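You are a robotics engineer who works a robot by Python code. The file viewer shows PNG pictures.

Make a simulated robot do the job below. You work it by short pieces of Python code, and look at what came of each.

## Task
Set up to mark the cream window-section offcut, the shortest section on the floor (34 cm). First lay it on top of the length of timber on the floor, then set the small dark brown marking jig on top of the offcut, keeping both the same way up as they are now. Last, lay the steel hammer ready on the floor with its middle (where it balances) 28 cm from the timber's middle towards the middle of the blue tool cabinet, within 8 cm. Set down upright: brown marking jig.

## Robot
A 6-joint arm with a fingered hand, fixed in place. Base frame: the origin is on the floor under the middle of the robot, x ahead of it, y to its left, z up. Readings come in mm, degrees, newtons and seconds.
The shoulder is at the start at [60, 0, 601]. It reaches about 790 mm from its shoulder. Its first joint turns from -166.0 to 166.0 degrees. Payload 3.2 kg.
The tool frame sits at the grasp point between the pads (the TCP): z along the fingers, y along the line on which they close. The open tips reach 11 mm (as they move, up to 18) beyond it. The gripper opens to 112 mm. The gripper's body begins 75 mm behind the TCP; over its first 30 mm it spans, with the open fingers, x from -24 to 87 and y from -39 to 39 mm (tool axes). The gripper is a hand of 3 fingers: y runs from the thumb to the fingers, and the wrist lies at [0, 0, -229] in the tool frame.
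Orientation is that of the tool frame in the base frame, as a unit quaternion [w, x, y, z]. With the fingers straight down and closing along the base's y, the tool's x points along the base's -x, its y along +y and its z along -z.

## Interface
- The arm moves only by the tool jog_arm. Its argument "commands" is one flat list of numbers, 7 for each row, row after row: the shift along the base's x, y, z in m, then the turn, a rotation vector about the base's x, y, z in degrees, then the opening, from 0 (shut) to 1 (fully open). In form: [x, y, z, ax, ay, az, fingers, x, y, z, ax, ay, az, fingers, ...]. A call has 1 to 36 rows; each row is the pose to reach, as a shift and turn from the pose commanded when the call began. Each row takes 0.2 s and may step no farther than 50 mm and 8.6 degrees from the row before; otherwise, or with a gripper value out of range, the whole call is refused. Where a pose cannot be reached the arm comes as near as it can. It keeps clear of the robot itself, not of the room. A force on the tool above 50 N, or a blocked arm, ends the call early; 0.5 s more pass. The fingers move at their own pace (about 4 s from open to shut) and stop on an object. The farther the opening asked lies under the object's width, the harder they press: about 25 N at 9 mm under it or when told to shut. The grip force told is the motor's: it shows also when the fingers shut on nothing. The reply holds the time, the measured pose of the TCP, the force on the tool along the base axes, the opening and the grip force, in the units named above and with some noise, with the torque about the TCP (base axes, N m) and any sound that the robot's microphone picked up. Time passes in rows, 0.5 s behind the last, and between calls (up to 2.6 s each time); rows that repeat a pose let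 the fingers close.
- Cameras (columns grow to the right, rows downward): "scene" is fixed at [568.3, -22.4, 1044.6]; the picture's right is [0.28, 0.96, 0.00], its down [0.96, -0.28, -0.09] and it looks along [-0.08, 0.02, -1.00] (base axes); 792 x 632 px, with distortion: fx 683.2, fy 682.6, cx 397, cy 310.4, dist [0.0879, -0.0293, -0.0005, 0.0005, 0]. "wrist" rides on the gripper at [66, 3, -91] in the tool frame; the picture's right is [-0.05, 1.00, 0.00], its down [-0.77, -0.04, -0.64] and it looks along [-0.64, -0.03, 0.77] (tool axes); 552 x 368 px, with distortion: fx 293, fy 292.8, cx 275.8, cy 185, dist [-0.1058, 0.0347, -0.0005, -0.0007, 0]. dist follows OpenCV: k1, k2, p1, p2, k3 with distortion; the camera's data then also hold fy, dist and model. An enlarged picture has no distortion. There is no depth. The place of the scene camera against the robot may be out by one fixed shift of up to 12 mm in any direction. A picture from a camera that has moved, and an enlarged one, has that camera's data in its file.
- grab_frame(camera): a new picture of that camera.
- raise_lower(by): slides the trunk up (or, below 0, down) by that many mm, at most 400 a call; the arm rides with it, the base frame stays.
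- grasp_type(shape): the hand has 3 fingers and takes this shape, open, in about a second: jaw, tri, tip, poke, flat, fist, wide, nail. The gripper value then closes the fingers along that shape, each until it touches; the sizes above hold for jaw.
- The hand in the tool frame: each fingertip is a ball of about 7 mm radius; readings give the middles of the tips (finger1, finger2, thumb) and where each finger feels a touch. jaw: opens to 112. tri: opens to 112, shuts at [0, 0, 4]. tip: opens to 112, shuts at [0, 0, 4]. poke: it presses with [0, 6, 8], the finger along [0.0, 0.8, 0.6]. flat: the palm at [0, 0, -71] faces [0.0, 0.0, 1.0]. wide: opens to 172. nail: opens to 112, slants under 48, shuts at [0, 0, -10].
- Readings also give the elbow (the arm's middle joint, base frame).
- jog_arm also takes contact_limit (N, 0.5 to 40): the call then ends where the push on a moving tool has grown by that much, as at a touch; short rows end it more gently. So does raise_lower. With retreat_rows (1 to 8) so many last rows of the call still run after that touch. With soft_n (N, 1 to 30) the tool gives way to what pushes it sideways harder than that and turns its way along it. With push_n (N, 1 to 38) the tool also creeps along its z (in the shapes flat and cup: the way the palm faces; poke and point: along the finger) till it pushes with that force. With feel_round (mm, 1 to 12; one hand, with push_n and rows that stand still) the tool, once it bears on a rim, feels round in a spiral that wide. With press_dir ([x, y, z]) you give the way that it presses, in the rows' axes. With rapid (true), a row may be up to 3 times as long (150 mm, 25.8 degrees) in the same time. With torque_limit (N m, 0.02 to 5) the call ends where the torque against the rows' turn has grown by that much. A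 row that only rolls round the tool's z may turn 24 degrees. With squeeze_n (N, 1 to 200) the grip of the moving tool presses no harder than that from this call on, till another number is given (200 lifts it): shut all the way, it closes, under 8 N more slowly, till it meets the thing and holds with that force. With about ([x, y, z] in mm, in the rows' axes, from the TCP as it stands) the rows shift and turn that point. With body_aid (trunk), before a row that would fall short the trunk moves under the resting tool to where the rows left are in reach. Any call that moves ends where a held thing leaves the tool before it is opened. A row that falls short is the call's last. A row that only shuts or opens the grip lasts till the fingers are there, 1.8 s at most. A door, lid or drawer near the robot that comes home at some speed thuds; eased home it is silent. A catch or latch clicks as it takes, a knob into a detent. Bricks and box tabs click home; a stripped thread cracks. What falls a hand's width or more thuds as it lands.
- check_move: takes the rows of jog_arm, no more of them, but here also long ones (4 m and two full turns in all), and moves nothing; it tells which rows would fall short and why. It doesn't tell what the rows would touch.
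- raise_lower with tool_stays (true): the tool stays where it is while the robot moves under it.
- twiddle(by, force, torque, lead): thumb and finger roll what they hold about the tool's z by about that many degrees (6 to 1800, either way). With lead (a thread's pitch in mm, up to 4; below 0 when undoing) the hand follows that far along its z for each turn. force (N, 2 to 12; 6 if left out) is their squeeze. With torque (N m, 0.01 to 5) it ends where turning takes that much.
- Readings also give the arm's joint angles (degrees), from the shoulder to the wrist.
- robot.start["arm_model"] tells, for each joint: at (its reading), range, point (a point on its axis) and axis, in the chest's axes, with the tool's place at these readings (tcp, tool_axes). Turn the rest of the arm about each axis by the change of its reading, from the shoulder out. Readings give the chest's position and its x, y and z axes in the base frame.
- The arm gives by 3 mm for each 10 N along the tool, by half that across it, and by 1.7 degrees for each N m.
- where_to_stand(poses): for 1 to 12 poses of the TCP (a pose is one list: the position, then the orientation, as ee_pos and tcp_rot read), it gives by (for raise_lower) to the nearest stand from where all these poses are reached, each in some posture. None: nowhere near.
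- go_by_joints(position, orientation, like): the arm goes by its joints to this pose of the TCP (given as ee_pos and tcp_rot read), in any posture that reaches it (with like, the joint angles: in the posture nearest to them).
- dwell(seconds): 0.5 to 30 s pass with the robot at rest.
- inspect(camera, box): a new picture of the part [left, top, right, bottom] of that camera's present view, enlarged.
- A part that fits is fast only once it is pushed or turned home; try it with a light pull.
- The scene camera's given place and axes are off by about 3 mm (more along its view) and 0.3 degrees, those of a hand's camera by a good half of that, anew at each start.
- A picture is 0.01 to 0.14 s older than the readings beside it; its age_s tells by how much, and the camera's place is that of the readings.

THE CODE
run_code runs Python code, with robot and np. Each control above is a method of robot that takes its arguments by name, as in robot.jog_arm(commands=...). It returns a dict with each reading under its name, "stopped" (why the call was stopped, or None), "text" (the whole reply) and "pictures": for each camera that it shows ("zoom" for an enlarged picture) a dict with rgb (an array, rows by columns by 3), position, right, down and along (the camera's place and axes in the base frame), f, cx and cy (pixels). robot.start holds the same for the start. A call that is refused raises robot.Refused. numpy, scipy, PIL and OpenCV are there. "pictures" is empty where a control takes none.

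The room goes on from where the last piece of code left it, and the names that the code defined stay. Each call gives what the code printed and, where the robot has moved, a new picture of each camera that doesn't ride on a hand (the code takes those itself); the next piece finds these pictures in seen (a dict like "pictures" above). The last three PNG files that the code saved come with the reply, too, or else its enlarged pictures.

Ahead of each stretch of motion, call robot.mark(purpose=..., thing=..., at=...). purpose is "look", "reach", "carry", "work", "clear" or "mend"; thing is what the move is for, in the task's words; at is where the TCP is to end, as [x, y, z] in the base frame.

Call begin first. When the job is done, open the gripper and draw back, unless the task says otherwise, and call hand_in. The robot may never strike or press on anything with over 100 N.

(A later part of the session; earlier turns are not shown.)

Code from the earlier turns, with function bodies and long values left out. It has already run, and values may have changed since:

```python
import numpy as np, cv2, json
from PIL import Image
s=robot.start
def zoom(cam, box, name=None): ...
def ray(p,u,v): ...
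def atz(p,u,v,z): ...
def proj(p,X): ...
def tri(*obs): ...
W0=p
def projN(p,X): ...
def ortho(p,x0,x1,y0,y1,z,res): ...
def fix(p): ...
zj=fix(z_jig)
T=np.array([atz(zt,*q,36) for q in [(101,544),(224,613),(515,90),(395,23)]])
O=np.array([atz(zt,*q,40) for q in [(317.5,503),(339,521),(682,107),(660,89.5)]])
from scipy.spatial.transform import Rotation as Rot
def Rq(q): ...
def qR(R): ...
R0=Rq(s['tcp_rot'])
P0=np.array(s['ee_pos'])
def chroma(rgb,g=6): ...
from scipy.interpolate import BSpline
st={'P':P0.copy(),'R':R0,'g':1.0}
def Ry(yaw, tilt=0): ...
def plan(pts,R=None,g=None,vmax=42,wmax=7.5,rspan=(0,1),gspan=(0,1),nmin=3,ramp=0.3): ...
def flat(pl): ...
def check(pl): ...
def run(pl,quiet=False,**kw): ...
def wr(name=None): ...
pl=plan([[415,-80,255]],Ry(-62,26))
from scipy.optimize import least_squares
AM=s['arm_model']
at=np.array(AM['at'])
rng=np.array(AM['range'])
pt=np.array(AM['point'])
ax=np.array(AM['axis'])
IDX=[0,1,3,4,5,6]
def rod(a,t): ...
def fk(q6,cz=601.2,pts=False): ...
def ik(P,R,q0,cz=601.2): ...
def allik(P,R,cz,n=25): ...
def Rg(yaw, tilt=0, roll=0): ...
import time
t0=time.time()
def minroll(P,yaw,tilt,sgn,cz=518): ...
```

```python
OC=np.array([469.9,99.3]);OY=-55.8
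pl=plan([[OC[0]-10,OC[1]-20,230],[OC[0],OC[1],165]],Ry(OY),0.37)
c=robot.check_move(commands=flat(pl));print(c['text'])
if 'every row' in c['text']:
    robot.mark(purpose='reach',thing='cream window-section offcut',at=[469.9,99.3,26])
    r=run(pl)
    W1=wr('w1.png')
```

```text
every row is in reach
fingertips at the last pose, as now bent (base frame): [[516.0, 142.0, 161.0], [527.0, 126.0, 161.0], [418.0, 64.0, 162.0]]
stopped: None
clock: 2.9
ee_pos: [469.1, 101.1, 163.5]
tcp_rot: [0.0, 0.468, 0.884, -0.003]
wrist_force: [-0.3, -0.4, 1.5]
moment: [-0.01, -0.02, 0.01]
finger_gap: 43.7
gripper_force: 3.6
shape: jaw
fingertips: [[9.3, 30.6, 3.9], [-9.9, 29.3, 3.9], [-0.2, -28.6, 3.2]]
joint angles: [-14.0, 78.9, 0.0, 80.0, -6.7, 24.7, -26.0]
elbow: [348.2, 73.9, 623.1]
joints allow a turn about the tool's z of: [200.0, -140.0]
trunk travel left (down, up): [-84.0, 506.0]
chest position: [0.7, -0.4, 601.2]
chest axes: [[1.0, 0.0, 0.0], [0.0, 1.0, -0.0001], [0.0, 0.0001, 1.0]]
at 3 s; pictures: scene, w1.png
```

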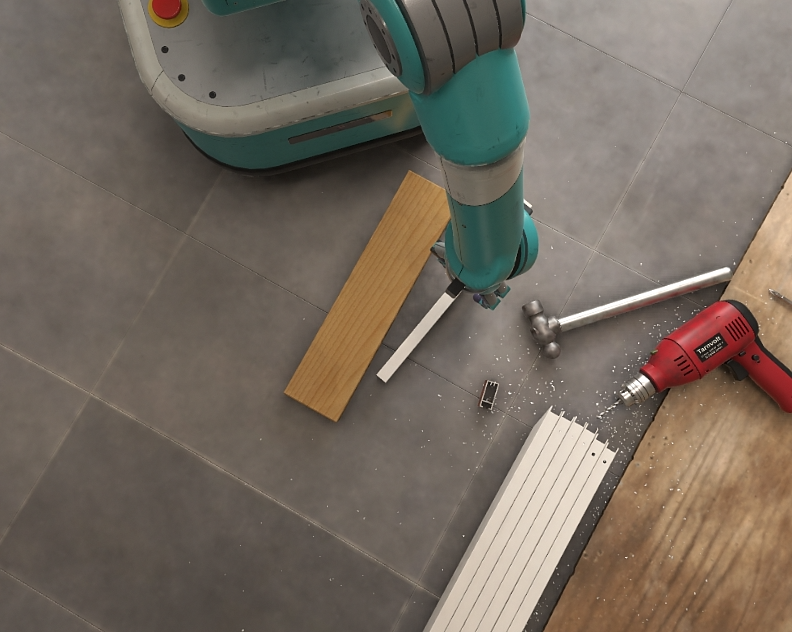

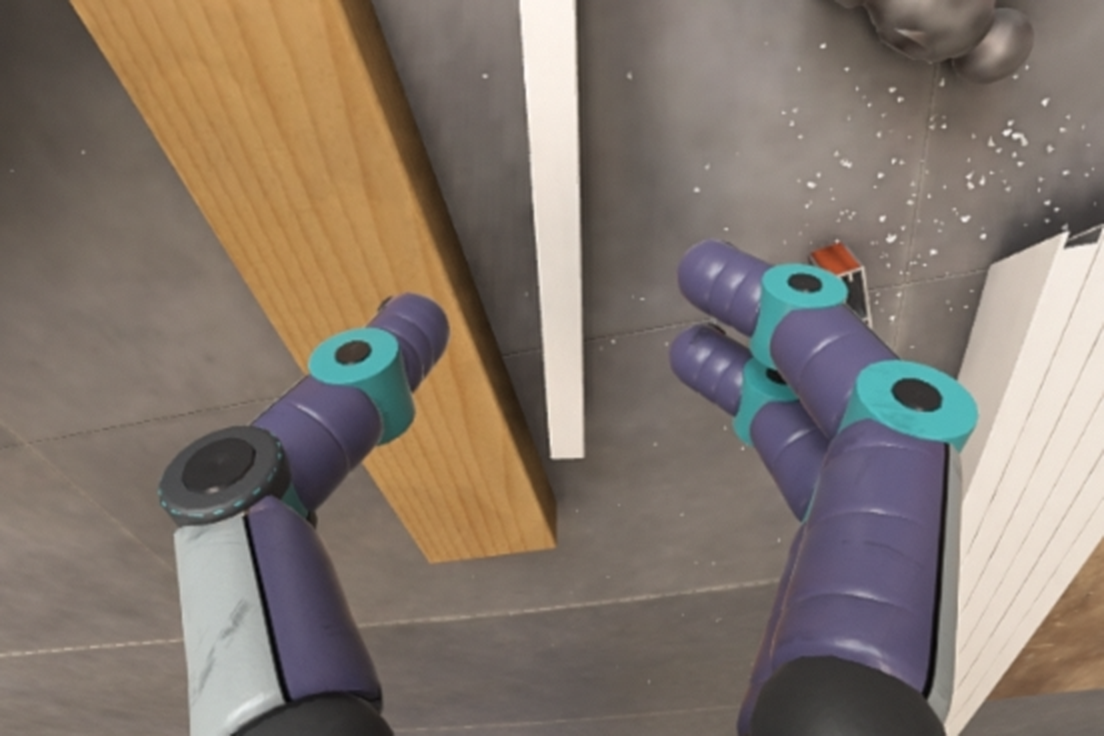

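```python
def totool(r,X): return Rq(r['tcp_rot']).inv().apply(np.array(X)-r['ee_pos'])
def ontoolx(r,p,u,v,x):
    o,d=ray(p,u,v);o=totool(r,o);d=Rq(r['tcp_rot']).inv().apply(d);return o+d*(x-o[0])/d[0]
r1=r
for n,u,v,x in [('th dist',176,176,8),('th dist out',154,180,8),('th mid',110,233,10),('th mid out',80,245,10),('f dist',402,142,18),('f mid',458,197,19)]:
    print(n,ontoolx(r,W1,u,v,x))
z1=zoom('wrist',[235,200,335,290],'z1.png')
z2=zoom('wrist',[385,105,475,170],'z2.png')
def overlay(p,polys,name,sc=2):
    im=cv2.resize(p['rgb'],None,fx=sc,fy=sc,interpolation=cv2.INTER_CUBIC)
    for P in polys:
        uv=(projN(p,P)+0.5)*sc-0.5
        cv2.polylines(im,[np.round(uv*16).astype(np.int32)],True,(0,255,0),1,cv2.LINE_AA,4)
    Image.fromarray(im).save(name)
def dens(P,n=20): return np.vstack([np.linspace(P[i],P[(i+1)%len(P)],n) for i in range(len(P))])
zz=zoom('wrist',[130,0,552,300])
overlay(zz,[dens(np.array([T[0],T[1],(T[1]+T[2]*2)/3,(T[0]+2*T[3])/3])),dens(np.array([O[0],O[1],(O[1]+2*O[2])/3,(O[0]+2*O[3])/3]))],'ov.png')
```

```text
th dist [  8.   -34.99 -16.55]
th dist out [  8.   -42.16 -18.29]
th mid [ 10.   -45.65 -43.44]
th mid out [ 10.   -52.31 -47.47]
f dist [ 18.    38.27 -16.71]
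f mid [ 19.    42.73 -43.7 ]
at 3 s; pictures: z1.png, z2.png, ov.png
```

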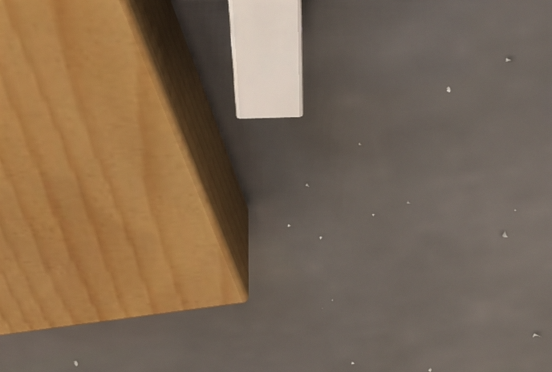

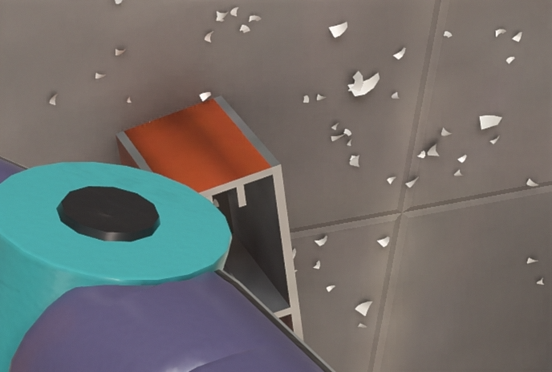

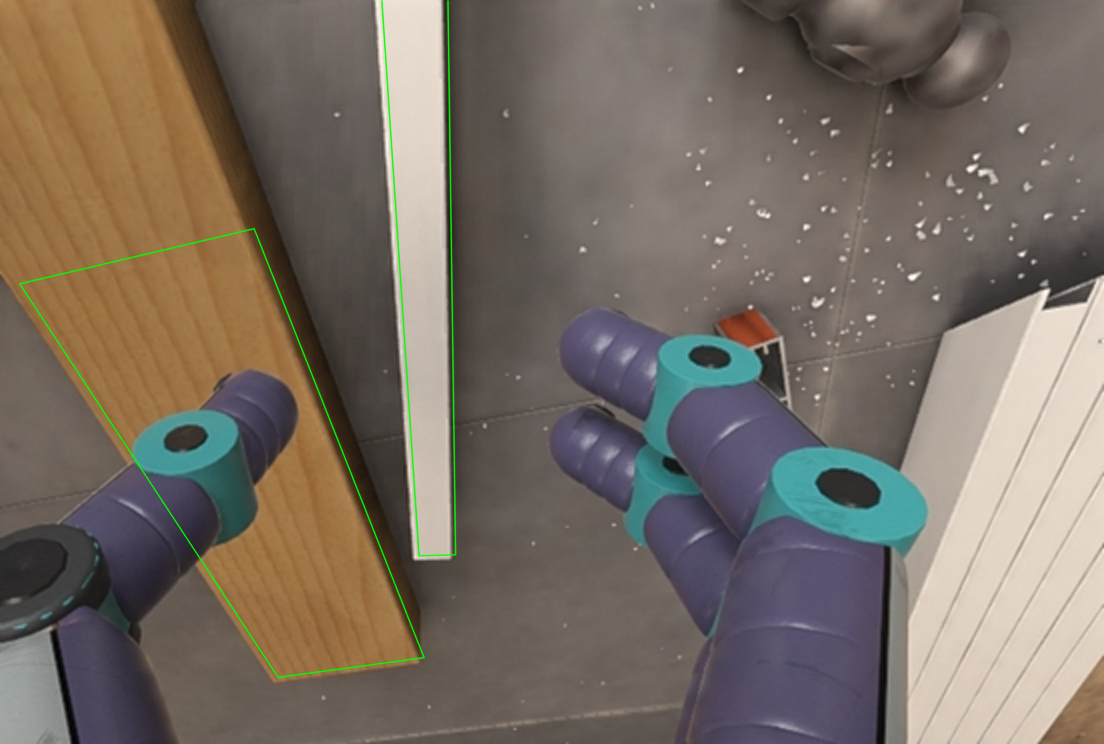

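```python
print('jig top',tri((zj,503,197),(z2,282,166)),'bottom',atz(z2,222,95,0),atz(z2,117,134,0))
print('cross',atz(z2,401,213,0),atz(zj,582,516,0))
print('off',atz(z1,237,118,39.5),atz(z1,303,117,39.5))
robot.mark(purpose='reach',thing='cream window-section offcut',at=[469.9,99.3,31])
r=robot.raise_lower(by=-83);print(r['stopped'],r['text'])
st['P']=st['P']+[0,0,-83]
W2=wr('w2.png')
```

```text
jig top (array([620.75, 122.34,  27.84]), [1.14, 1.14]) bottom [622.23 120.93   0.  ] [612.3  105.79   0.  ]
cross [669.83 121.99   0.  ] [669.47 124.97   0.  ]
off [559.07 -51.09  39.5 ] [574.09 -41.28  39.5 ]
None clock: 4.4
ee_pos: [468.9, 100.3, 81.7]
tcp_rot: [0.0, 0.468, 0.884, -0.003]
wrist_force: [-0.1, -0.4, 0.1]
moment: [0.01, 0.01, -0.01]
finger_gap: 40.3
gripper_force: 0.0
shape: jaw
fingertips: [[9.9, 27.5, 4.4], [-10.3, 26.8, 5.1], [-0.6, -28.3, 3.4]]
joint angles: [-13.9, 78.8, 0.0, 80.2, -6.6, 24.6, -26.2]
elbow: [348.6, 71.9, 541.9]
trunk travel left (down, up): [-1.0, 589.0]
chest position: [0.4, 0.6, 516.2]
chest axes: [[1.0, 0.0, 0.0], [0.0, 1.0, -0.0001], [0.0, 0.0001, 1.0]]
at 4 s; pictures: scene, w2.png
```

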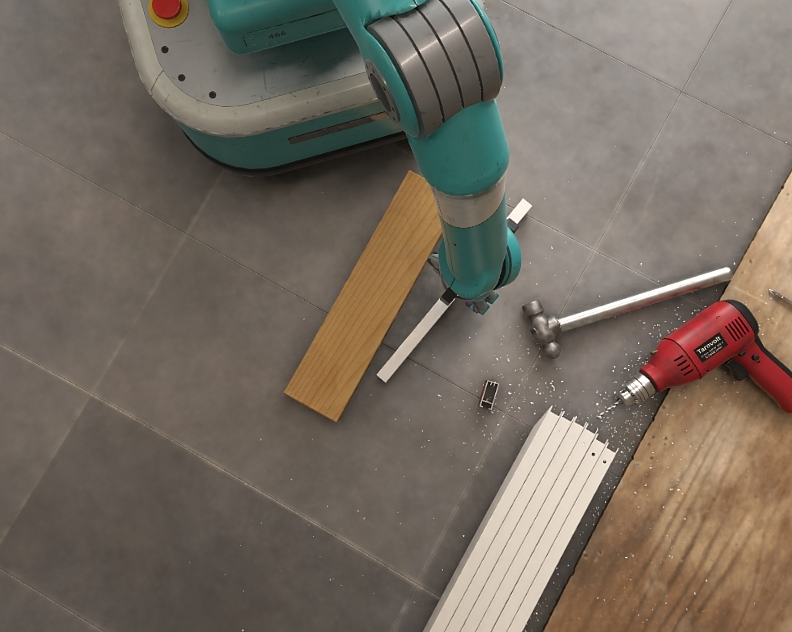

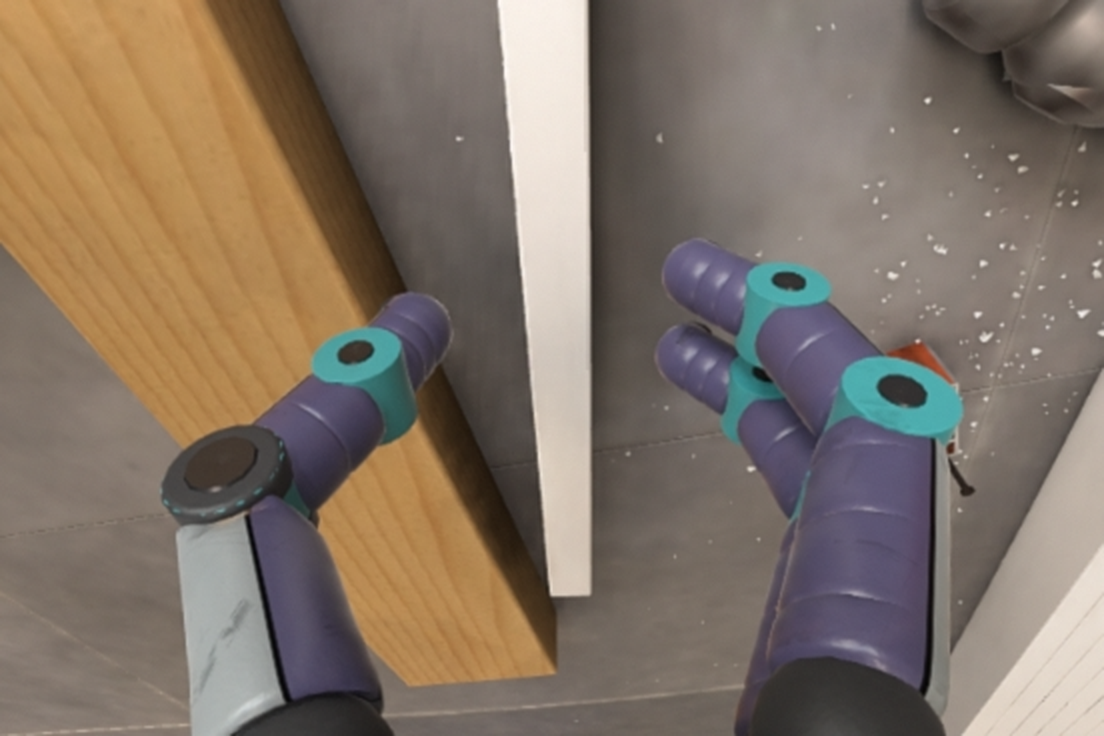

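```python
r2=r
z3=zoom('wrist',[425,160,545,260],'z3.png')
z4=zoom('wrist',[180,90,390,310],'z4.png')
def edges(p,vs,u0,thr=165):
    g=cv2.cvtColor(p['rgb'],cv2.COLOR_RGB2GRAY).astype(float);b=p['rgb'][...,2].astype(float);out=[]
    for v in vs:
        row=b[v-1:v+2].mean(0);t=(row[u0]+90)/2
        l=u0
        while row[l]>t:l-=1
        rr=u0
        while row[rr]>t:rr+=1
        out.append((l+(t-row[l])/(row[l+1]-row[l]),rr-(t-row[rr])/(row[rr-1]-row[rr]),v))
    return out
for l,rr,v in edges(W2,[10,60,110,160,210,260,290],283):
    a=atz(W2,l,v,39.5);b=atz(W2,rr,v,39.5);print(v,totool(r,a),totool(r,b),(a+b)/2)
print(totool(r,atz(W2,285,298,39.5)))
print(totool(r,W2['position']),totool(r1,W1['position']),totool(s,W0['position']))
```

```text
10 [49.85 -9.17 42.11] [49.03  8.78 42.02] [440.83 140.85  39.5 ]
60 [29.56 -9.13 42.17] [28.78  8.75 42.07] [452.23 124.09  39.5 ]
110 [ 5.3  -9.21 42.23] [ 4.53  8.73 42.14] [465.82 104.01  39.5 ]
160 [-24.7   -9.18  42.32] [-25.45   8.66  42.23] [482.66  79.19  39.5 ]
210 [-63.51  -9.22  42.43] [-64.26   8.63  42.34] [504.45  47.07  39.5 ]
260 [-116.83   -9.05   42.58] [-117.58    8.58   42.49] [534.48   3.01  39.5 ]
290 [-160.19   -9.3    42.7 ] [-160.96    8.56   42.61] [558.74 -32.93  39.5 ]
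[-174.2    -0.12   42.69]
[ 67.31   2.39 -92.1 ] [ 65.84   1.51 -93.79] [ 68.    3.3 -92.6]
at 4 s; pictures: z3.png, z4.png
```

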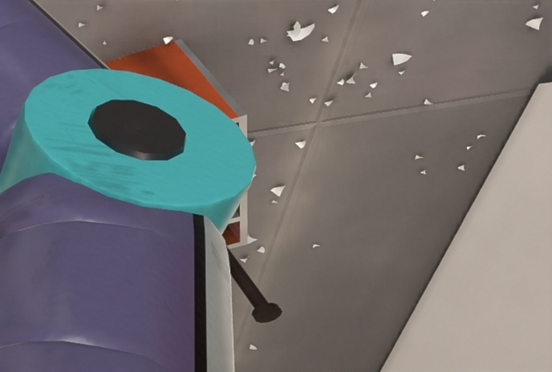

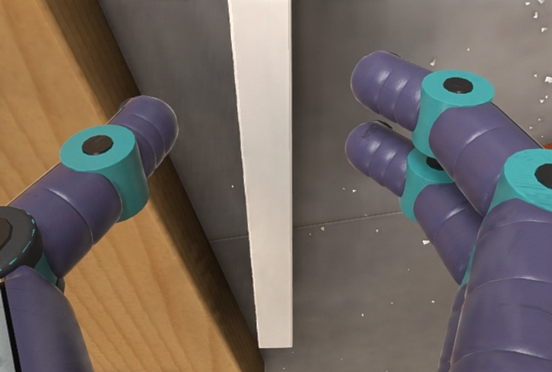

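```python
print('screw',tri((zj,408,375),(z3,267,313)),'jigtop',tri((zj,503,197),(z3,246,114)),tri((zj,421,471),(z3,246,244)),atz(z3,181,39,0))
pl=plan([[470.7,98.2,31]],g=0.30,vmax=25)
r=run(pl,quiet=True);print(r['stopped'],r['ee_pos'],r['wrist_force'])
if not r['stopped']:
    r=robot.jog_arm(commands=[0,0,0,0,0,0,0.0],squeeze_n=18);st['g']=0.0;print(r['text'])
    W3=wr('w3.png')
```

```text
screw (array([639.36, 100.68,  50.15]), [0.21, 0.21]) jigtop (array([621.26, 123.56,  24.98]), [0.25, 0.25]) (array([654.48, 101.29,  25.71]), [0.39, 0.39]) [621.62 123.1    0.  ]
None [469.7, 99.7, 30.4] [-0.2, 0.4, -0.1]
clock: 6.9
ee_pos: [469.5, 99.8, 30.3]
tcp_rot: [0.0, 0.468, 0.884, -0.002]
wrist_force: [0.3, 0.1, -0.1]
mean force: [-0.09, 0.11, 0.03]
moment: [0.03, 0.0, -0.01]
finger_gap: 14.9
gripper_force: 17.8
shape: jaw
fingertips: [[9.6, 14.0, 4.0], [-9.8, 14.0, 3.8], [0.8, -13.7, 3.1]]
touch: [[10.7, 9.2, 4.3], [-10.2, 9.4, 4.0], [0.6, -8.2, 3.2]]
joint angles: [-13.8, 88.6, 0.0, 70.5, -6.6, 24.5, -26.3]
elbow: [347.5, 69.9, 488.1]
joints allow a turn about the tool's z of: [200.0, -140.0]
trunk travel left (down, up): [-1.0, 589.0]
chest position: [0.4, 0.6, 516.2]
chest axes: [[1.0, 0.0, -0.0001], [0.0, 1.0, -0.0001], [0.0001, 0.0001, 1.0]]
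at 7 s; pictures: scene, w3.png
```

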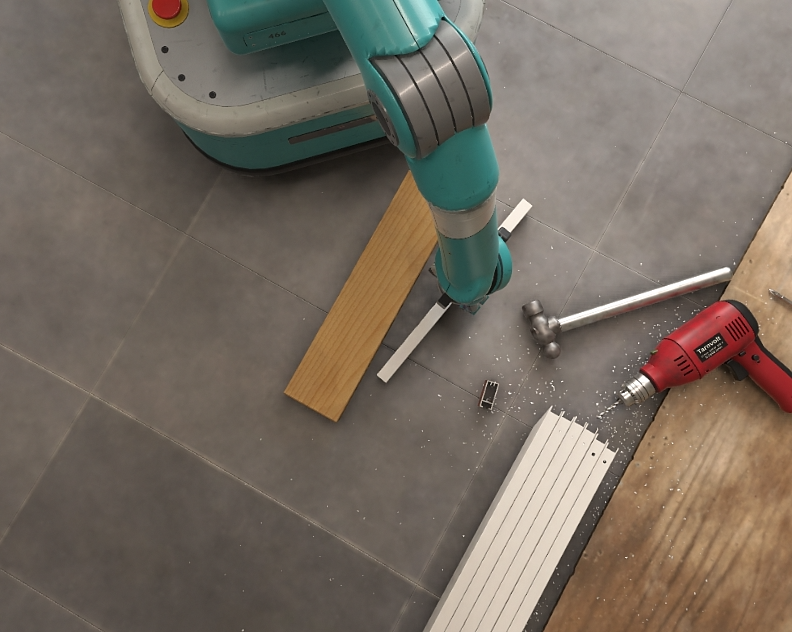

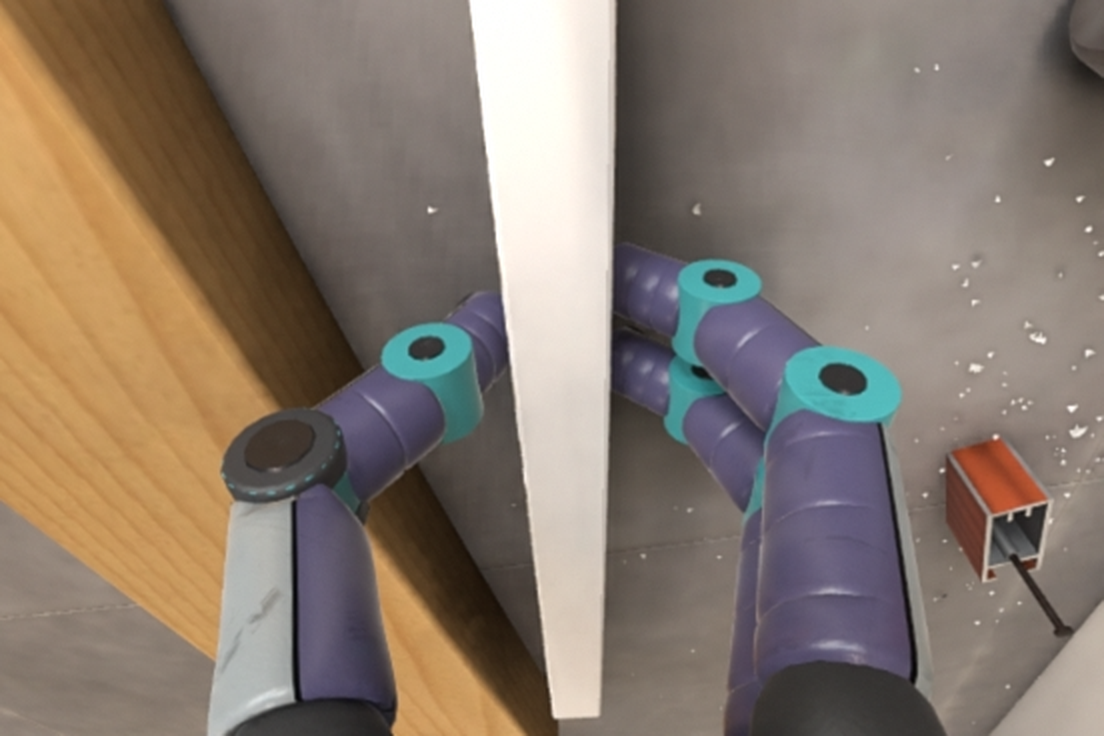

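```python
zj3=zoom('wrist',[440,210,552,325],'zj3.png')
TC=np.array([443.2,-19.3]);TY=-45.05
robot.mark(purpose='carry',thing='cream window-section offcut',at=[443.2,-19.3,67.5])
p0=st['P']
pl=plan([[p0[0],p0[1],108],[TC[0],TC[1],108],[TC[0],TC[1],76]],Ry(TY),vmax=25,rspan=(0.2,0.8))
r=run(pl)
W4=wr('w4.png')
```

```text
stopped: None
clock: 9.4
ee_pos: [443.2, -17.7, 76.5]
tcp_rot: [0.0, 0.383, 0.924, 0.0]
wrist_force: [-1.2, -0.2, -1.6]
moment: [0.02, -0.02, -0.05]
finger_gap: 14.1
gripper_force: 17.7
shape: jaw
fingertips: [[10.3, 13.2, 4.1], [-10.0, 13.0, 4.1], [0.8, -13.7, 3.1]]
touch: [[10.3, 9.1, 4.4], [-10.2, 8.6, 3.9], [-0.2, -8.4, 3.0]]
joint angles: [2.6, 76.5, 0.0, 91.5, -3.4, 13.8, -50.9]
elbow: [355.7, -11.9, 554.3]
joints allow a turn about the tool's z of: [220.0, -120.0]
trunk travel left (down, up): [-1.0, 589.0]
chest position: [0.5, 0.6, 516.2]
chest axes: [[1.0, 0.0, -0.0001], [0.0, 1.0, -0.0001], [0.0001, 0.0001, 1.0]]
at 9 s; pictures: scene, zj3.png, w4.png
```

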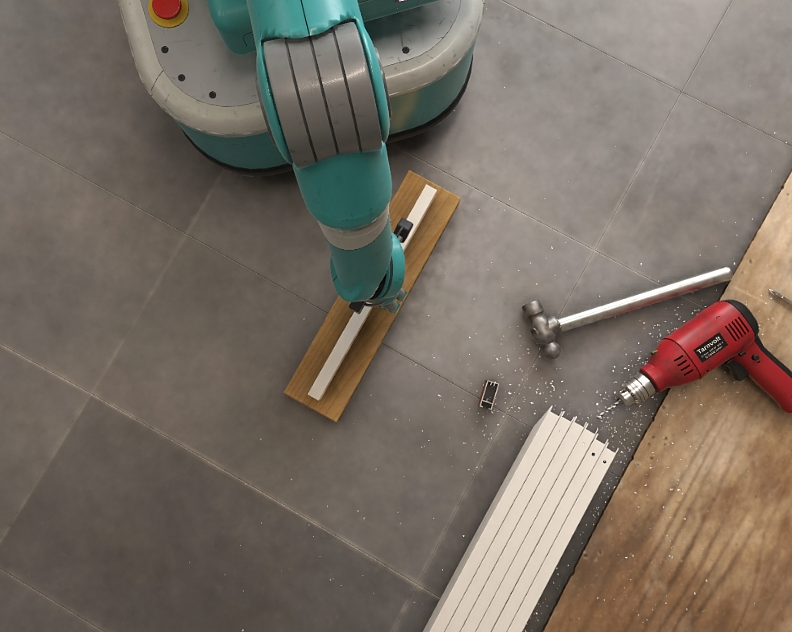

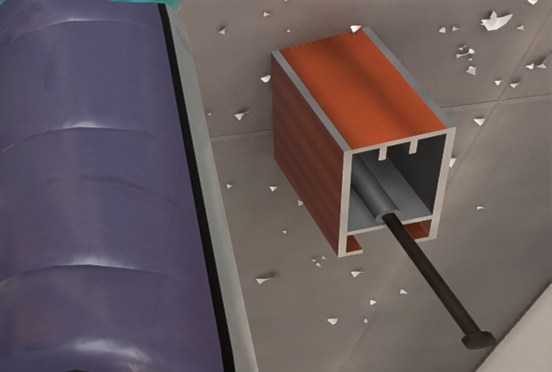

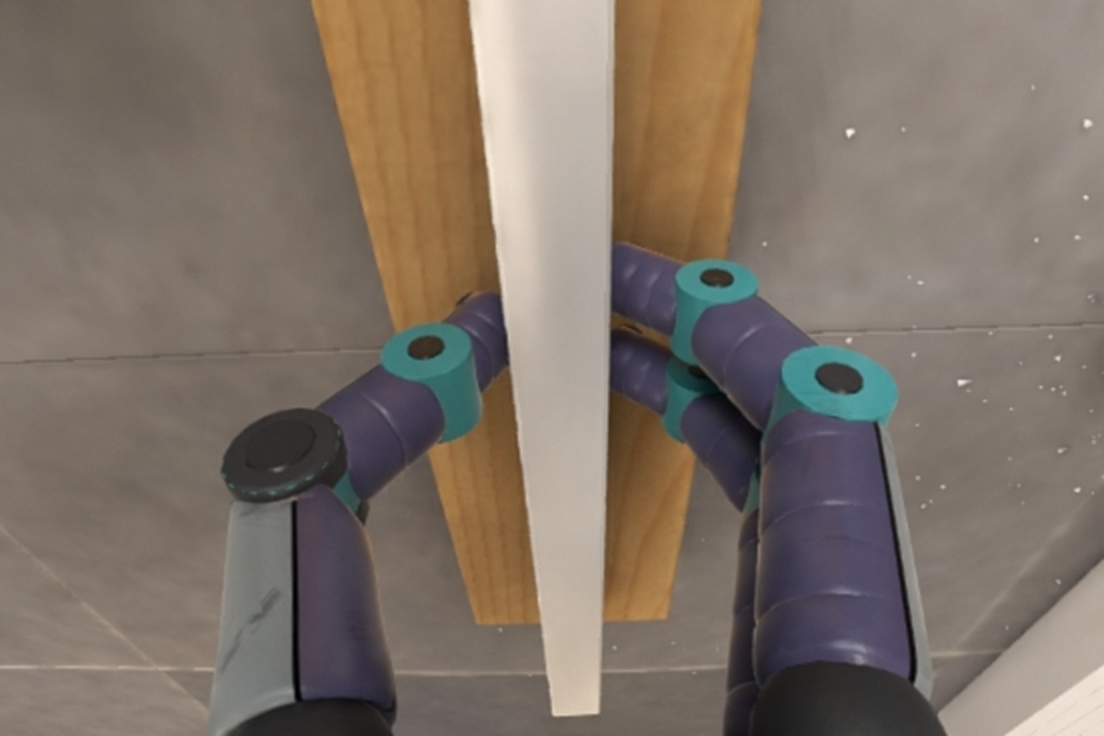

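```python
def down(dz,steps,lim):
    rows=[[0,0,-d/1000,0,0,0,st['g']] for d in steps]
    return run(dict(rows=rows,P=st['P']+[0,0,-steps[-1]],R=st['R'],g=st['g']),contact_limit=lim)
r=down(0,[3,6,8,9.5,11,12.5],3)
W5=wr('w5.png')
```

```text
stopped: stopped in row 5: the force on the tool changed by as much as was asked; the commanded pose now lies on the row's line, as far along as the tool got
clock: 11.0
ee_pos: [442.7, -17.4, 69.1]
tcp_rot: [0.001, 0.384, 0.923, 0.001]
wrist_force: [-0.2, -0.1, 0.1]
moment: [-0.01, -0.01, -0.02]
finger_gap: 14.0
gripper_force: 18.4
shape: jaw
fingertips: [[10.3, 13.2, 4.1], [-10.0, 13.0, 4.1], [0.8, -13.7, 3.1]]
touch: [[10.2, 8.8, 4.6], [-10.2, 9.6, 4.0], [0.5, -8.5, 4.0]]
joint angles: [2.7, 78.0, 0.0, 90.3, -3.4, 13.4, -50.8]
elbow: [356.5, -16.1, 547.1]
joints allow a turn about the tool's z of: [220.0, -120.0]
trunk travel left (down, up): [-1.0, 589.0]
chest position: [0.4, 0.6, 516.2]
chest axes: [[1.0, 0.0, 0.0001], [0.0, 1.0, -0.0001], [-0.0001, 0.0001, 1.0]]
stopped in row 5: the force on the tool changed by as much as was asked; the commanded pose now lies on the row's line, as far along as the tool got
at 11 s; pictures: scene, w5.png
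```

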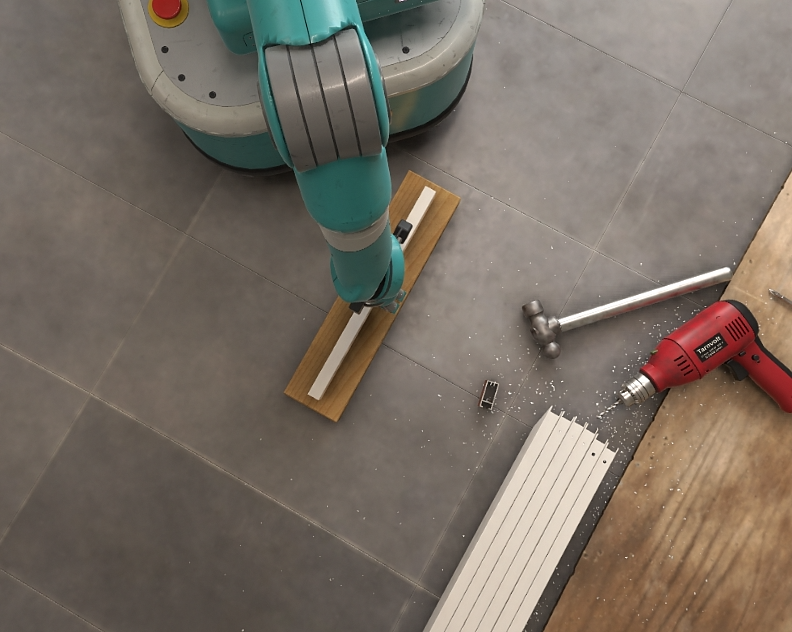

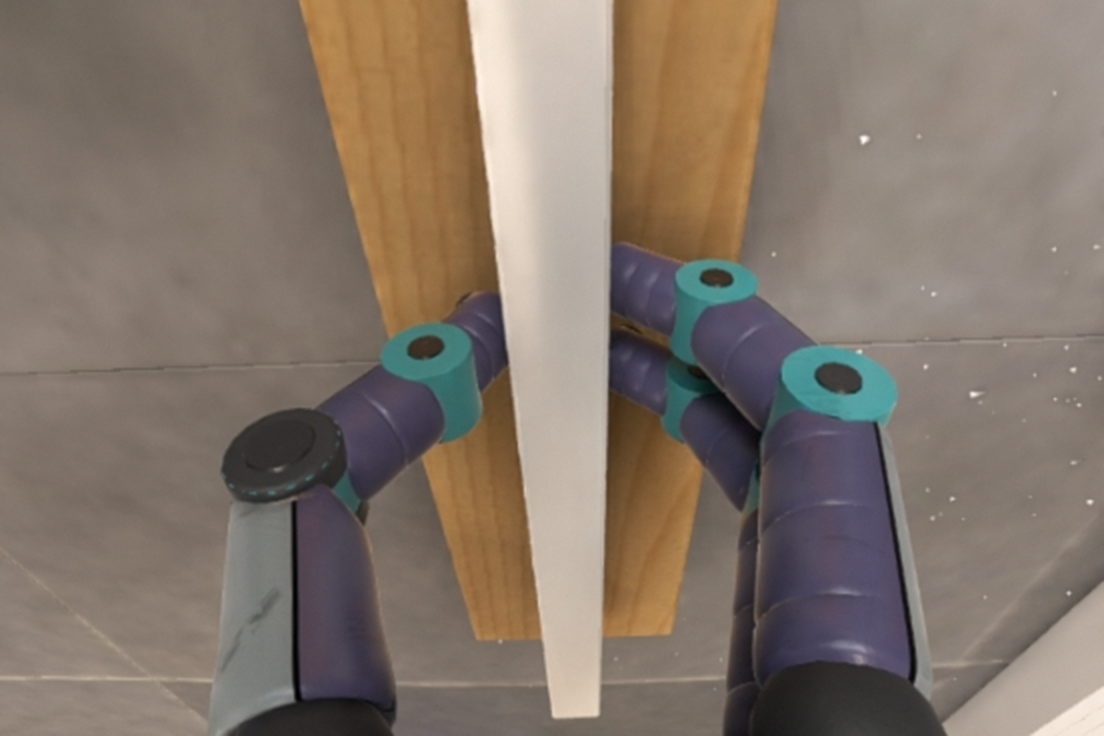

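```python
st['P']=np.array([443.2,-19.3,68.8]);st['R']=Ry(TY)
for a,b in [((380,158),(344,151)),((503,197),(456,127)),((421,471),(436,238)),((298,432),(338,257))]:
    print(tri((zj,*a),(zj3,*b)),atz(zj3,*b,25))
print(atz(zj3,272,52,0),atz(zj3,369,27,0))
def Rh(yaw,tilt=0,roll=0):
    # roll about the tool's own x, after the tilt
    return Rot.from_euler('z',yaw,degrees=True)*Rot.from_euler('y',-tilt,degrees=True)*Rot.from_euler('x',roll,degrees=True)*R0
CZ=517.0
JC=np.array([633.3,104.7]);JY=-33.5
for tilt in (22,25,28,31,34):
    for roll in (8,10,12,14,16):
        R=Rh(JY,tilt,roll);P=np.r_[JC,14]-R.apply([0,0,3.7])
        q,e=ik(P,R,[-15,112,20,-45,26,-10],CZ)
        R2=Rh(TY,tilt,roll);P2=np.r_[TC,92]-R2.apply([0,0,3.7])
        q2,e2=ik(P2,R2,[-5,80,100,-90,26,20],CZ)
        print(tilt,roll,q,round(e,1),'|',q2,round(e2,1))
```

```text
(array([611.04, 107.96,  26.89]), [0.61, 0.61]) [614.17 106.48  25.  ]
(array([621.05, 122.87,  27.01]), [0.68, 0.68]) [624.58 121.55  25.  ]
(array([654.24, 100.8 ,  27.49]), [0.68, 0.68]) [659.54  98.76  25.  ]
(array([644.25,  85.81,  27.52]), [0.73, 0.73]) [649.32  83.35  25.  ]
[614.24 106.33   0.  ] [624.24 121.49   0.  ]
22 8 [-14.41 113.91  13.95 -29.21  36.55 -38.1 ] 14.7 | [  -3.96   73.42  112.07 -164.     32.63  105.44] 2.5
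22 10 [-13.79 114.21  13.95 -26.47  34.41 -39.89] 10.9 | [  -4.3    73.42  111.74 -164.     32.67  105.68] 11.9
22 12 [-13.14 114.53  13.95 -23.36  32.27 -42.06] 7.4 | [  -4.66   73.44  111.42 -164.     32.76  105.91] 21.4
22 14 [-12.46 114.86  13.95 -19.82  30.14 -44.72] 4.1 | [  -5.03   73.46  111.1  -164.     32.9   106.15] 30.9
22 16 [-11.76 115.23  13.95 -15.75  28.06 -47.96] 1.1 | [  -5.43   73.5   110.8  -164.     33.09  106.4 ] 40.3
25 8 [-15.36 114.6   13.95 -34.8   34.98 -31.97] 11.3 | [  -5.32   74.37  113.16 -164.     37.99  104.04] 0.7
25 10 [-14.74 114.91  13.95 -32.34  32.66 -33.44] 7.5 | [  -5.7    74.38  112.83 -164.     38.05  104.28] 10.1
25 12 [-14.1  115.23  13.95 -29.51  30.33 -35.3 ] 3.9 | [  -6.1    74.41  112.51 -164.     38.15  104.52] 19.5
25 14 [-13.41 115.58  13.95 -26.22  27.98 -37.65] 0.6 | [  -6.51   74.45  112.19 -164.     38.3   104.77] 28.9
25 16 [-12.69 110.77  25.12 -26.1   18.87 -33.08] 0.0 | [  -6.94   74.5   111.89 -164.     38.51  105.02] 38.3
28 8 [-16.33 115.36  13.95 -41.12  33.74 -25.27] 8.4 | [  -6.88   75.46  113.84 -163.38   42.97  102.46] 0.0
28 10 [-15.72 115.67  13.95 -39.08  31.27 -26.29] 4.6 | [  -7.13   75.51  113.68 -164.     43.33  102.96] 8.3
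28 12 [-15.07 116.01  13.95 -36.73  28.76 -27.64] 1.0 | [  -7.56   75.55  113.37 -164.     43.46  103.21] 17.6
28 14 [-14.36 111.25  24.96 -40.93  20.16 -18.81] 0.0 | [  -8.02   75.61  113.06 -164.     43.64  103.46] 26.9
28 16 [-13.62 109.09  30.52 -45.04  14.44 -12.06] 0.0 | [  -8.49   75.69  112.76 -164.     43.88  103.72] 36.2
31 8 [-17.31 116.16  13.95 -48.1   32.91 -18.12] 6.2 | [  -8.57   76.67  114.19 -162.4    47.62  100.88] 0.0
31 10 [-16.7  116.49  13.95 -46.65  30.32 -18.53] 2.3 | [  -8.55   76.79  114.31 -164.     48.49  101.71] 6.4
31 12 [-16.03 112.95  22.29 -51.25  23.67 -10.26] 0.0 | [  -9.03   76.86  114.   -164.     48.67  101.96] 15.6
31 14 [-15.3  110.05  29.41 -59.38  17.75   0.82] 0.0 | [  -9.53   76.94  113.7  -164.     48.89  102.22] 24.9
31 16 [-14.55 108.46  33.75 -69.53  13.4   12.8 ] 0.0 | [ -10.05   77.04  113.4  -164.     49.17  102.48] 34.1
34 8 [-18.28 117.02  13.95 -55.58  32.55 -10.7 ] 4.5 | [ -10.28   78.02  114.29 -161.42   52.12   99.44] 0.0
34 10 [-17.67 117.36  13.95 -54.85  29.9  -10.4 ] 0.6 | [  -9.95   78.22  114.71 -164.     53.54  100.5 ] 4.3
34 12 [-16.98 111.96  26.35 -66.76  22.34   5.98] 0.0 | [ -10.48   78.31  114.41 -164.     53.76  100.75] 13.5
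34 14 [-16.25 109.79  31.93 -77.64  18.06  18.85] 0.0 | [ -11.02   78.43  114.11 -164.     54.03  101.01] 22.7
34 16 [-15.49 108.44  35.77 -90.93  15.02  33.25] 0.0 | [ -11.59   78.56  113.81 -164.     54.36  101.27] 31.8
at 11 s; pictures: none, as the robot has not moved
```

```python
def q6(r): return np.array(r['joint angles'])[IDX]
def sim(pl,q,P=None,R=None,show=True):
    P=st['P'] if P is None else P;R=st['R'] if R is None else R
    for row in pl['rows']:
        Pi=P+np.array(row[:3])*1000;Ri=Rot.from_rotvec(row[3:6],degrees=True)*R
        q,e=ik(Pi,Ri,q,CZ)
        if show: print(Pi,q,round(e,1))
    return q
JC=np.array([632.9,104.6]);RJ=Rh(JY,31,12.5)
PJ=np.r_[JC,14.3]-RJ.apply([0,0,3.7]);print(PJ)
PJpre=PJ+np.array([-12,8,42])
p0=st['P']
pl=plan([[p0[0],p0[1],150],[PJpre[0]-15,PJpre[1]-5,130],PJpre],RJ,rspan=(0.2,1.0),vmax=36)
q=sim(pl,q6(r));check(pl)
print(ik(PJ,RJ,q,CZ))
RP=Rh(TY,31,12.5)
for d in (0,40,80,120):
    PP=np.r_[TC+d*np.array([.707,-.707]),92.3]-RP.apply([0,0,3.7])
    print(d,allik(PP,RP,CZ,10)[0])
```

```text
[630.91 104.96  17.4 ]
[443.28 -19.24  73.78] [  2.87  76.94  90.95  -3.51  13.99 -51.33] 0.0
[444.59 -18.2   88.57] [  2.71  74.29  92.87  -3.72  14.83 -51.38] 0.0
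[451.51 -12.72 111.6 ] [  1.86  70.58  94.16  -4.44  17.64 -51.25] 0.0
[471.56   3.16 133.09] [ -0.71  67.9   92.7   -6.82  20.7  -48.63] 0.0
[498.73  24.67 140.78] [ -4.31  67.85  89.87 -12.18  19.47 -41.29] 0.0
[526.65  46.78 139.59] [ -7.91  69.6   86.32 -22.77  16.39 -28.52] 0.0
[554.28  68.36 133.17] [-11.25  72.72  81.84 -41.94  13.75  -8.12] 0.0
[580.7   88.31 120.1 ] [-14.07  77.62  75.52 -65.68  13.48  15.05] 0.0
[602.17 103.46  99.01] [-16.03  84.22  67.23 -82.09  15.    29.55] 0.0
[613.36 110.37  78.15] [-16.89  90.11  59.94 -88.41  16.22  34.23] 0.0
[617.8  112.55  64.18] [-17.17  93.91  55.16 -89.81  16.79  34.72] 0.0
[618.91 112.96  59.4 ] [-17.23  95.21  53.49 -89.81  16.94  34.44] 0.0
12 rows: every row is in reach
fingertips at the last pose, as now bent (base frame): [[619.0, 130.0, 53.0], [633.0, 121.0, 63.0], [614.0, 103.0, 54.0]]
(array([-15.85, 111.47,  25.67, -54.45,  21.48,  -5.84]), np.float64(2.3523003254437193e-13))
0 [array([ -6.01,  77.39, 116.46,  34.96, -53.45, -47.11])]
40 [array([  0.07,  77.07, 110.89,  30.44, -47.33, -53.32])]
80 [array([  5.09,  77.33, 104.22,  26.41, -40.26, -59.02])]
120 [array([  9.24,  78.31,  96.38,  22.91, -32.47, -64.35])]
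at 11 s; pictures: scene
```

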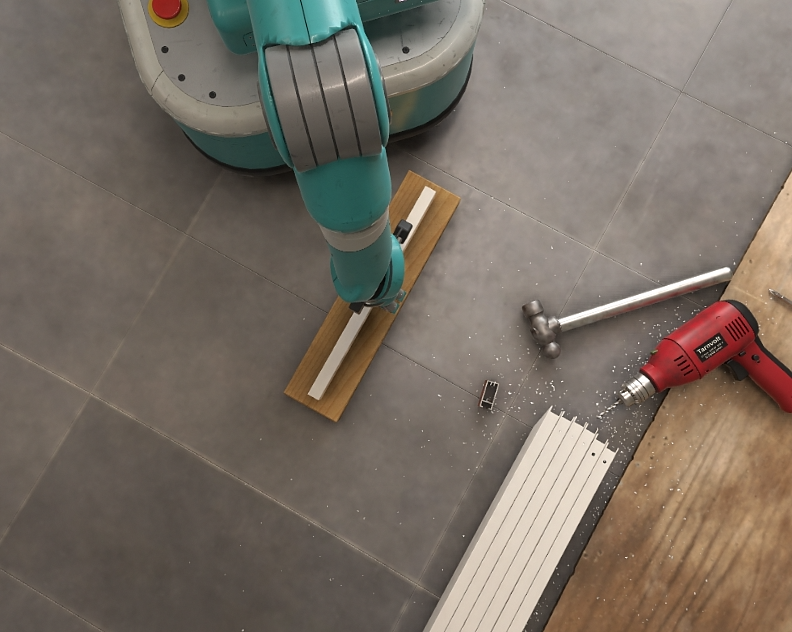

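```python
robot.mark(purpose='clear',thing='cream window-section offcut',at=[443.2,-19.3,68.8])
r=robot.jog_arm(commands=[0,0,0,0,0,0,0.31]);st['g']=0.31
print(r['finger_gap'],r['fingertips'],r['ee_pos'],r['wrist_force'])
assert r['finger_gap']>28
robot.mark(purpose='reach',thing='dark brown marking jig',at=[float(x) for x in PJ])
pl=plan([[p0[0],p0[1],160],[PJpre[0]-15,PJpre[1]-5,125],PJpre],RJ,rspan=(0.2,1.0),vmax=30)
r=run(pl)
W6=wr('w6.png')
```

```text
33.8 [[9.8, 24.3, 4.3], [-10.0, 23.8, 3.9], [-0.2, -25.1, 4.0]] [442.7, -17.4, 68.9] [0.4, -0.1, 1.0]
stopped: None
clock: 15.5
ee_pos: [617.6, 113.9, 57.7]
tcp_rot: [0.284, 0.251, 0.925, 0.022]
wrist_force: [-0.1, -0.5, -0.7]
moment: [0.03, 0.0, -0.02]
finger_gap: 34.6
gripper_force: 0.1
shape: jaw
fingertips: [[9.8, 24.3, 4.3], [-10.0, 23.8, 3.9], [-0.2, -25.1, 4.0]]
joint angles: [-17.5, 95.7, 0.0, 53.0, -89.1, 17.3, 34.0]
elbow: [336.8, 87.8, 455.8]
joints allow a turn about the tool's z of: [140.0, -210.0]
trunk travel left (down, up): [-1.0, 589.0]
chest position: [0.4, 0.6, 516.2]
chest axes: [[1.0, 0.0, 0.0], [0.0, 1.0, -0.0001], [0.0, 0.0001, 1.0]]
at 16 s; pictures: scene, w6.png
```

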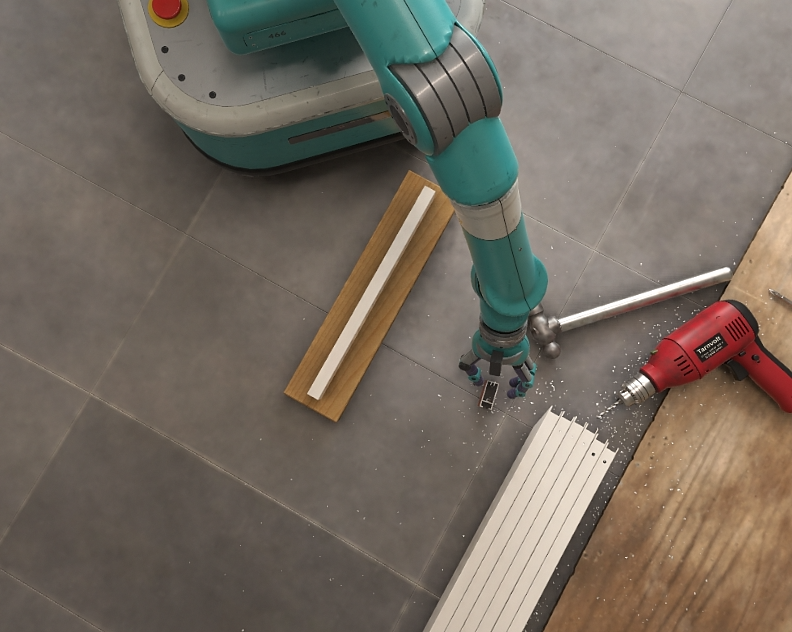

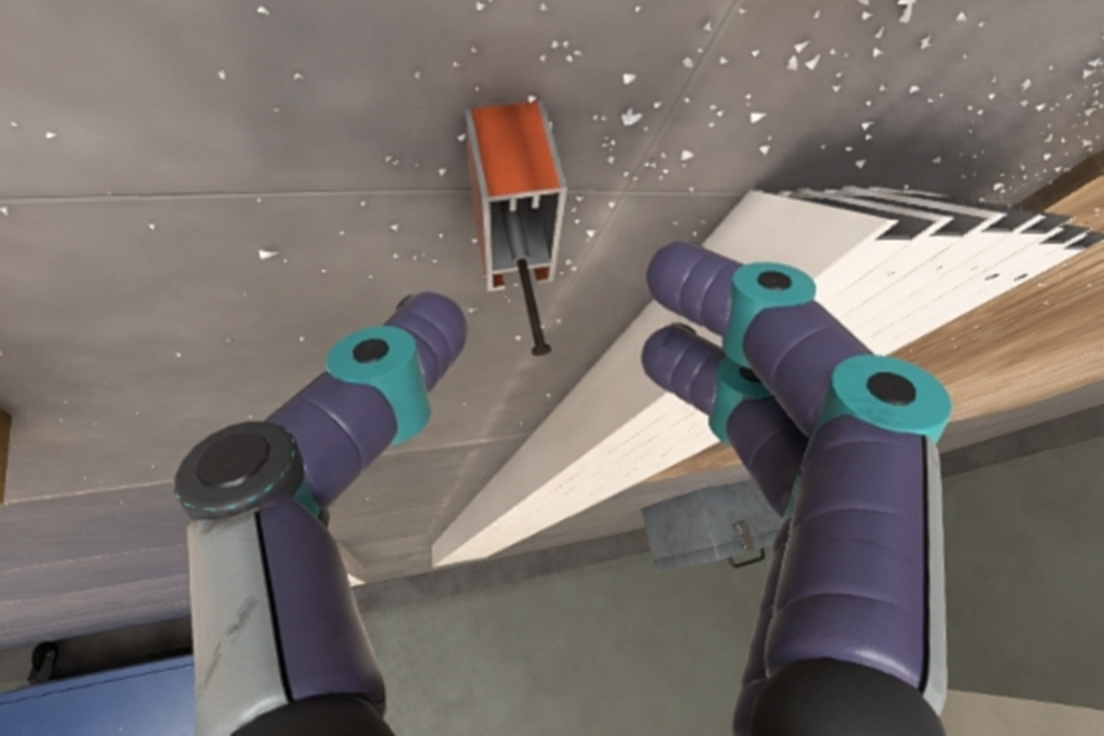

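```python
r6=r
zc6=zoom('wrist',[0,260,200,368],'zc6.png')
zj6=zoom('wrist',[160,40,385,190],'zj6.png')
zs6=fix(zoom('scene',[440,330,560,426],'zs6.png'))
zo6=fix(zoom('scene',[270,160,550,430]))
for uv in [(22,321),(0,345),(95,327),(95,308)]:
    o,d=ray(W6,*uv);print(uv,o,np.degrees(np.arctan2(d[1],d[0])),np.degrees(np.arcsin(d[2])),atz(W6,*uv,0))
```

```text
(22, 321) [521.5 157.2 102.1] -69.9890970040696 -2.1118001610467285 [ 1469.   -2444.48     0.  ]
(0, 345) [521.5 157.2 102.1] -72.1430237743336 0.4908123227475455 [-3133.22 11501.54     0.  ]
(95, 327) [521.5 157.2 102.1] -60.66137098413549 0.6686398804691659 [-3765.03  7783.66     0.  ]
(95, 308) [521.5 157.2 102.1] -60.56460624048524 -2.2344412093459827 [ 1807.47 -2121.74     0.  ]
at 16 s; pictures: zc6.png, zj6.png, zs6.png
```

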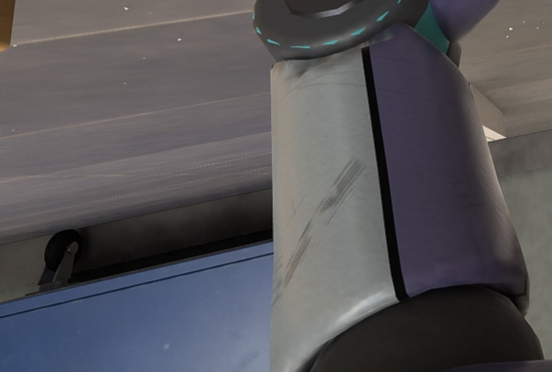

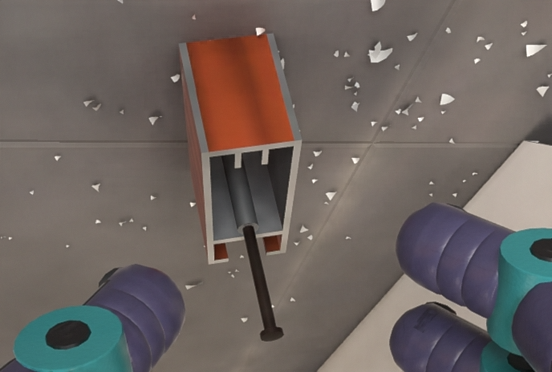

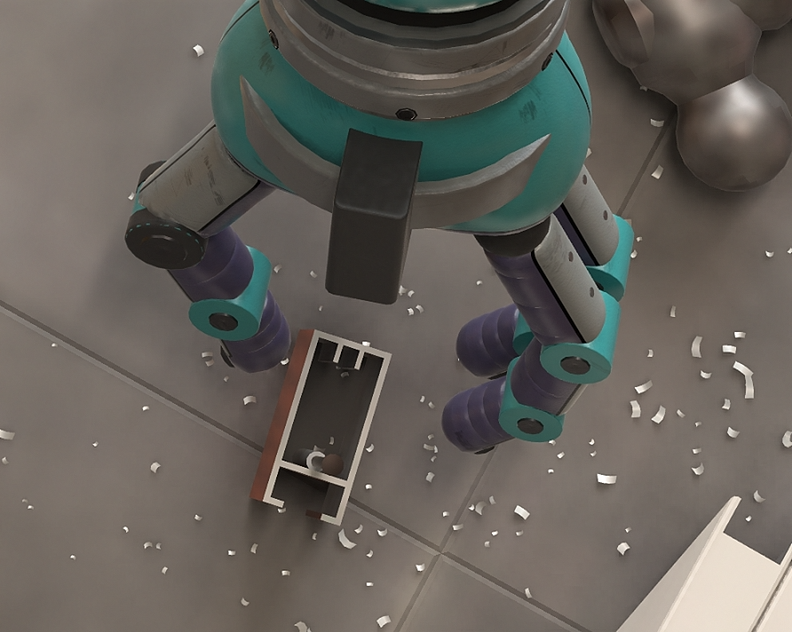

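```python
# jig model: x along heading, y left, z up, origin at bottom centre
JM={'rb_r':(-20,-9,0),'rb_l':(-20,9,0),'rt_r':(-20,-9,25),'rt_l':(-20,9,25),'ft_r':(20,-9,25),'ft_l':(20,9,25),'screw':(7.7,0,50)}
obs6={'rb_r':(178.5,43),'rb_l':(273,33),'rt_r':(202,152.5),'rt_l':(302,140.5),'ft_r':(208,264.5),'ft_l':(286,254),'screw':(271.5,334)}
def fitjig(views,x0,free=6):
    def f(x):
        R=Rot.from_euler('ZYX',[x[3]]+(list(x[4:6]) if free==6 else [0,0]),degrees=True);res=[]
        for p,obs in views:
            for k,uv in obs.items(): res+=list(proj(p,R.apply(JM[k])+x[:3])-uv)
        return res
    o=least_squares(f,x0[:free]);return o.x,np.abs(o.fun).max()
print(fitjig([(zj6,obs6)],np.array([633,105,0,-33.5,0,0.])))
print(fitjig([(zj6,obs6)],np.array([633,105,0,-33.5,0,0.]),4))
print('cam in tool',totool(r6,zj6['position']),totool(r6,W6['position']))
Rm=Rq(r6['tcp_rot'])
for t in r6['fingertips']: print(np.array(r6['ee_pos'])+Rm.apply(t))
print('f1',tri((zs6,486,347),(zj6,440,246)),'f2',tri((zs6,472,421),(zj6,427,341)),'th',tri((zs6,258,340),(zj6,141,308)))
print(st['P'],r6['ee_pos'],(Rm*st['R'].inv()).as_rotvec(degrees=True))
```

```text
(array([632.73, 103.81,   2.1 , -34.07,  -1.07,  -0.06]), np.float64(1.693247030730106))
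(array([632.2 , 104.16,   2.19, -33.92]), np.float64(2.761837975979631))
cam in tool [ 66.29   2.51 -93.17] [ 66.29   2.51 -93.17]
[623.91 139.35  53.51]
[637.58 129.51  63.94]
[608.54  91.48  49.85]
f1 (array([623.87, 139.78,  55.15]), [0.21, 0.21]) f2 (array([637.55, 130.48,  64.93]), [0.44, 0.44]) th (array([608.44,  92.46,  51.42]), [0.68, 0.68])
[618.91 112.96  59.4 ] [617.6, 113.9, 57.7] [-0.09  0.11 -0.38]
at 16 s; pictures: none, as the robot has not moved
```

```python
PJ=st['P']+[13.0,-9.6,-39.3]
robot.mark(purpose='reach',thing='dark brown marking jig',at=[float(x) for x in PJ])
pl=plan([PJ],g=0.27,vmax=16)
r=run(pl,quiet=True);print(r['stopped'],r['ee_pos'],r['wrist_force'],r.get('touch'),r['joint angles'])
Rm=Rq(r['tcp_rot'])
for t in r['fingertips']: print(np.array(r['ee_pos'])+Rm.apply(t))
err=np.array(r['ee_pos'])-(np.array(r6['ee_pos'])+[13.0,-9.6,-39.3]);print('err',err)
if not r['stopped'] and np.abs(err).max()<2:
    r=robot.jog_arm(commands=[0,0,0,0,0,0,0.0],squeeze_n=7);st['g']=0.0;print(r['text'])
W7=wr('w7.png');zj7=zoom('wrist',[160,90,400,290],'zj7.png');r7=r
zs7=fix(zoom('scene',[440,345,550,433],'zs7.png'))
```

```text
None [631.6, 105.9, 21.4] [-0.2, 0.0, -0.3] None [-15.9, 110.6, 0.0, 26.8, -55.0, 21.6, -5.1]
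[637.02 129.49  16.33]
[650.5  119.73  27.3 ]
[622.73  86.08  15.47]
err [1.  1.6 3. ]
at 17 s; pictures: scene, w7.png, zj7.png, zs7.png
```

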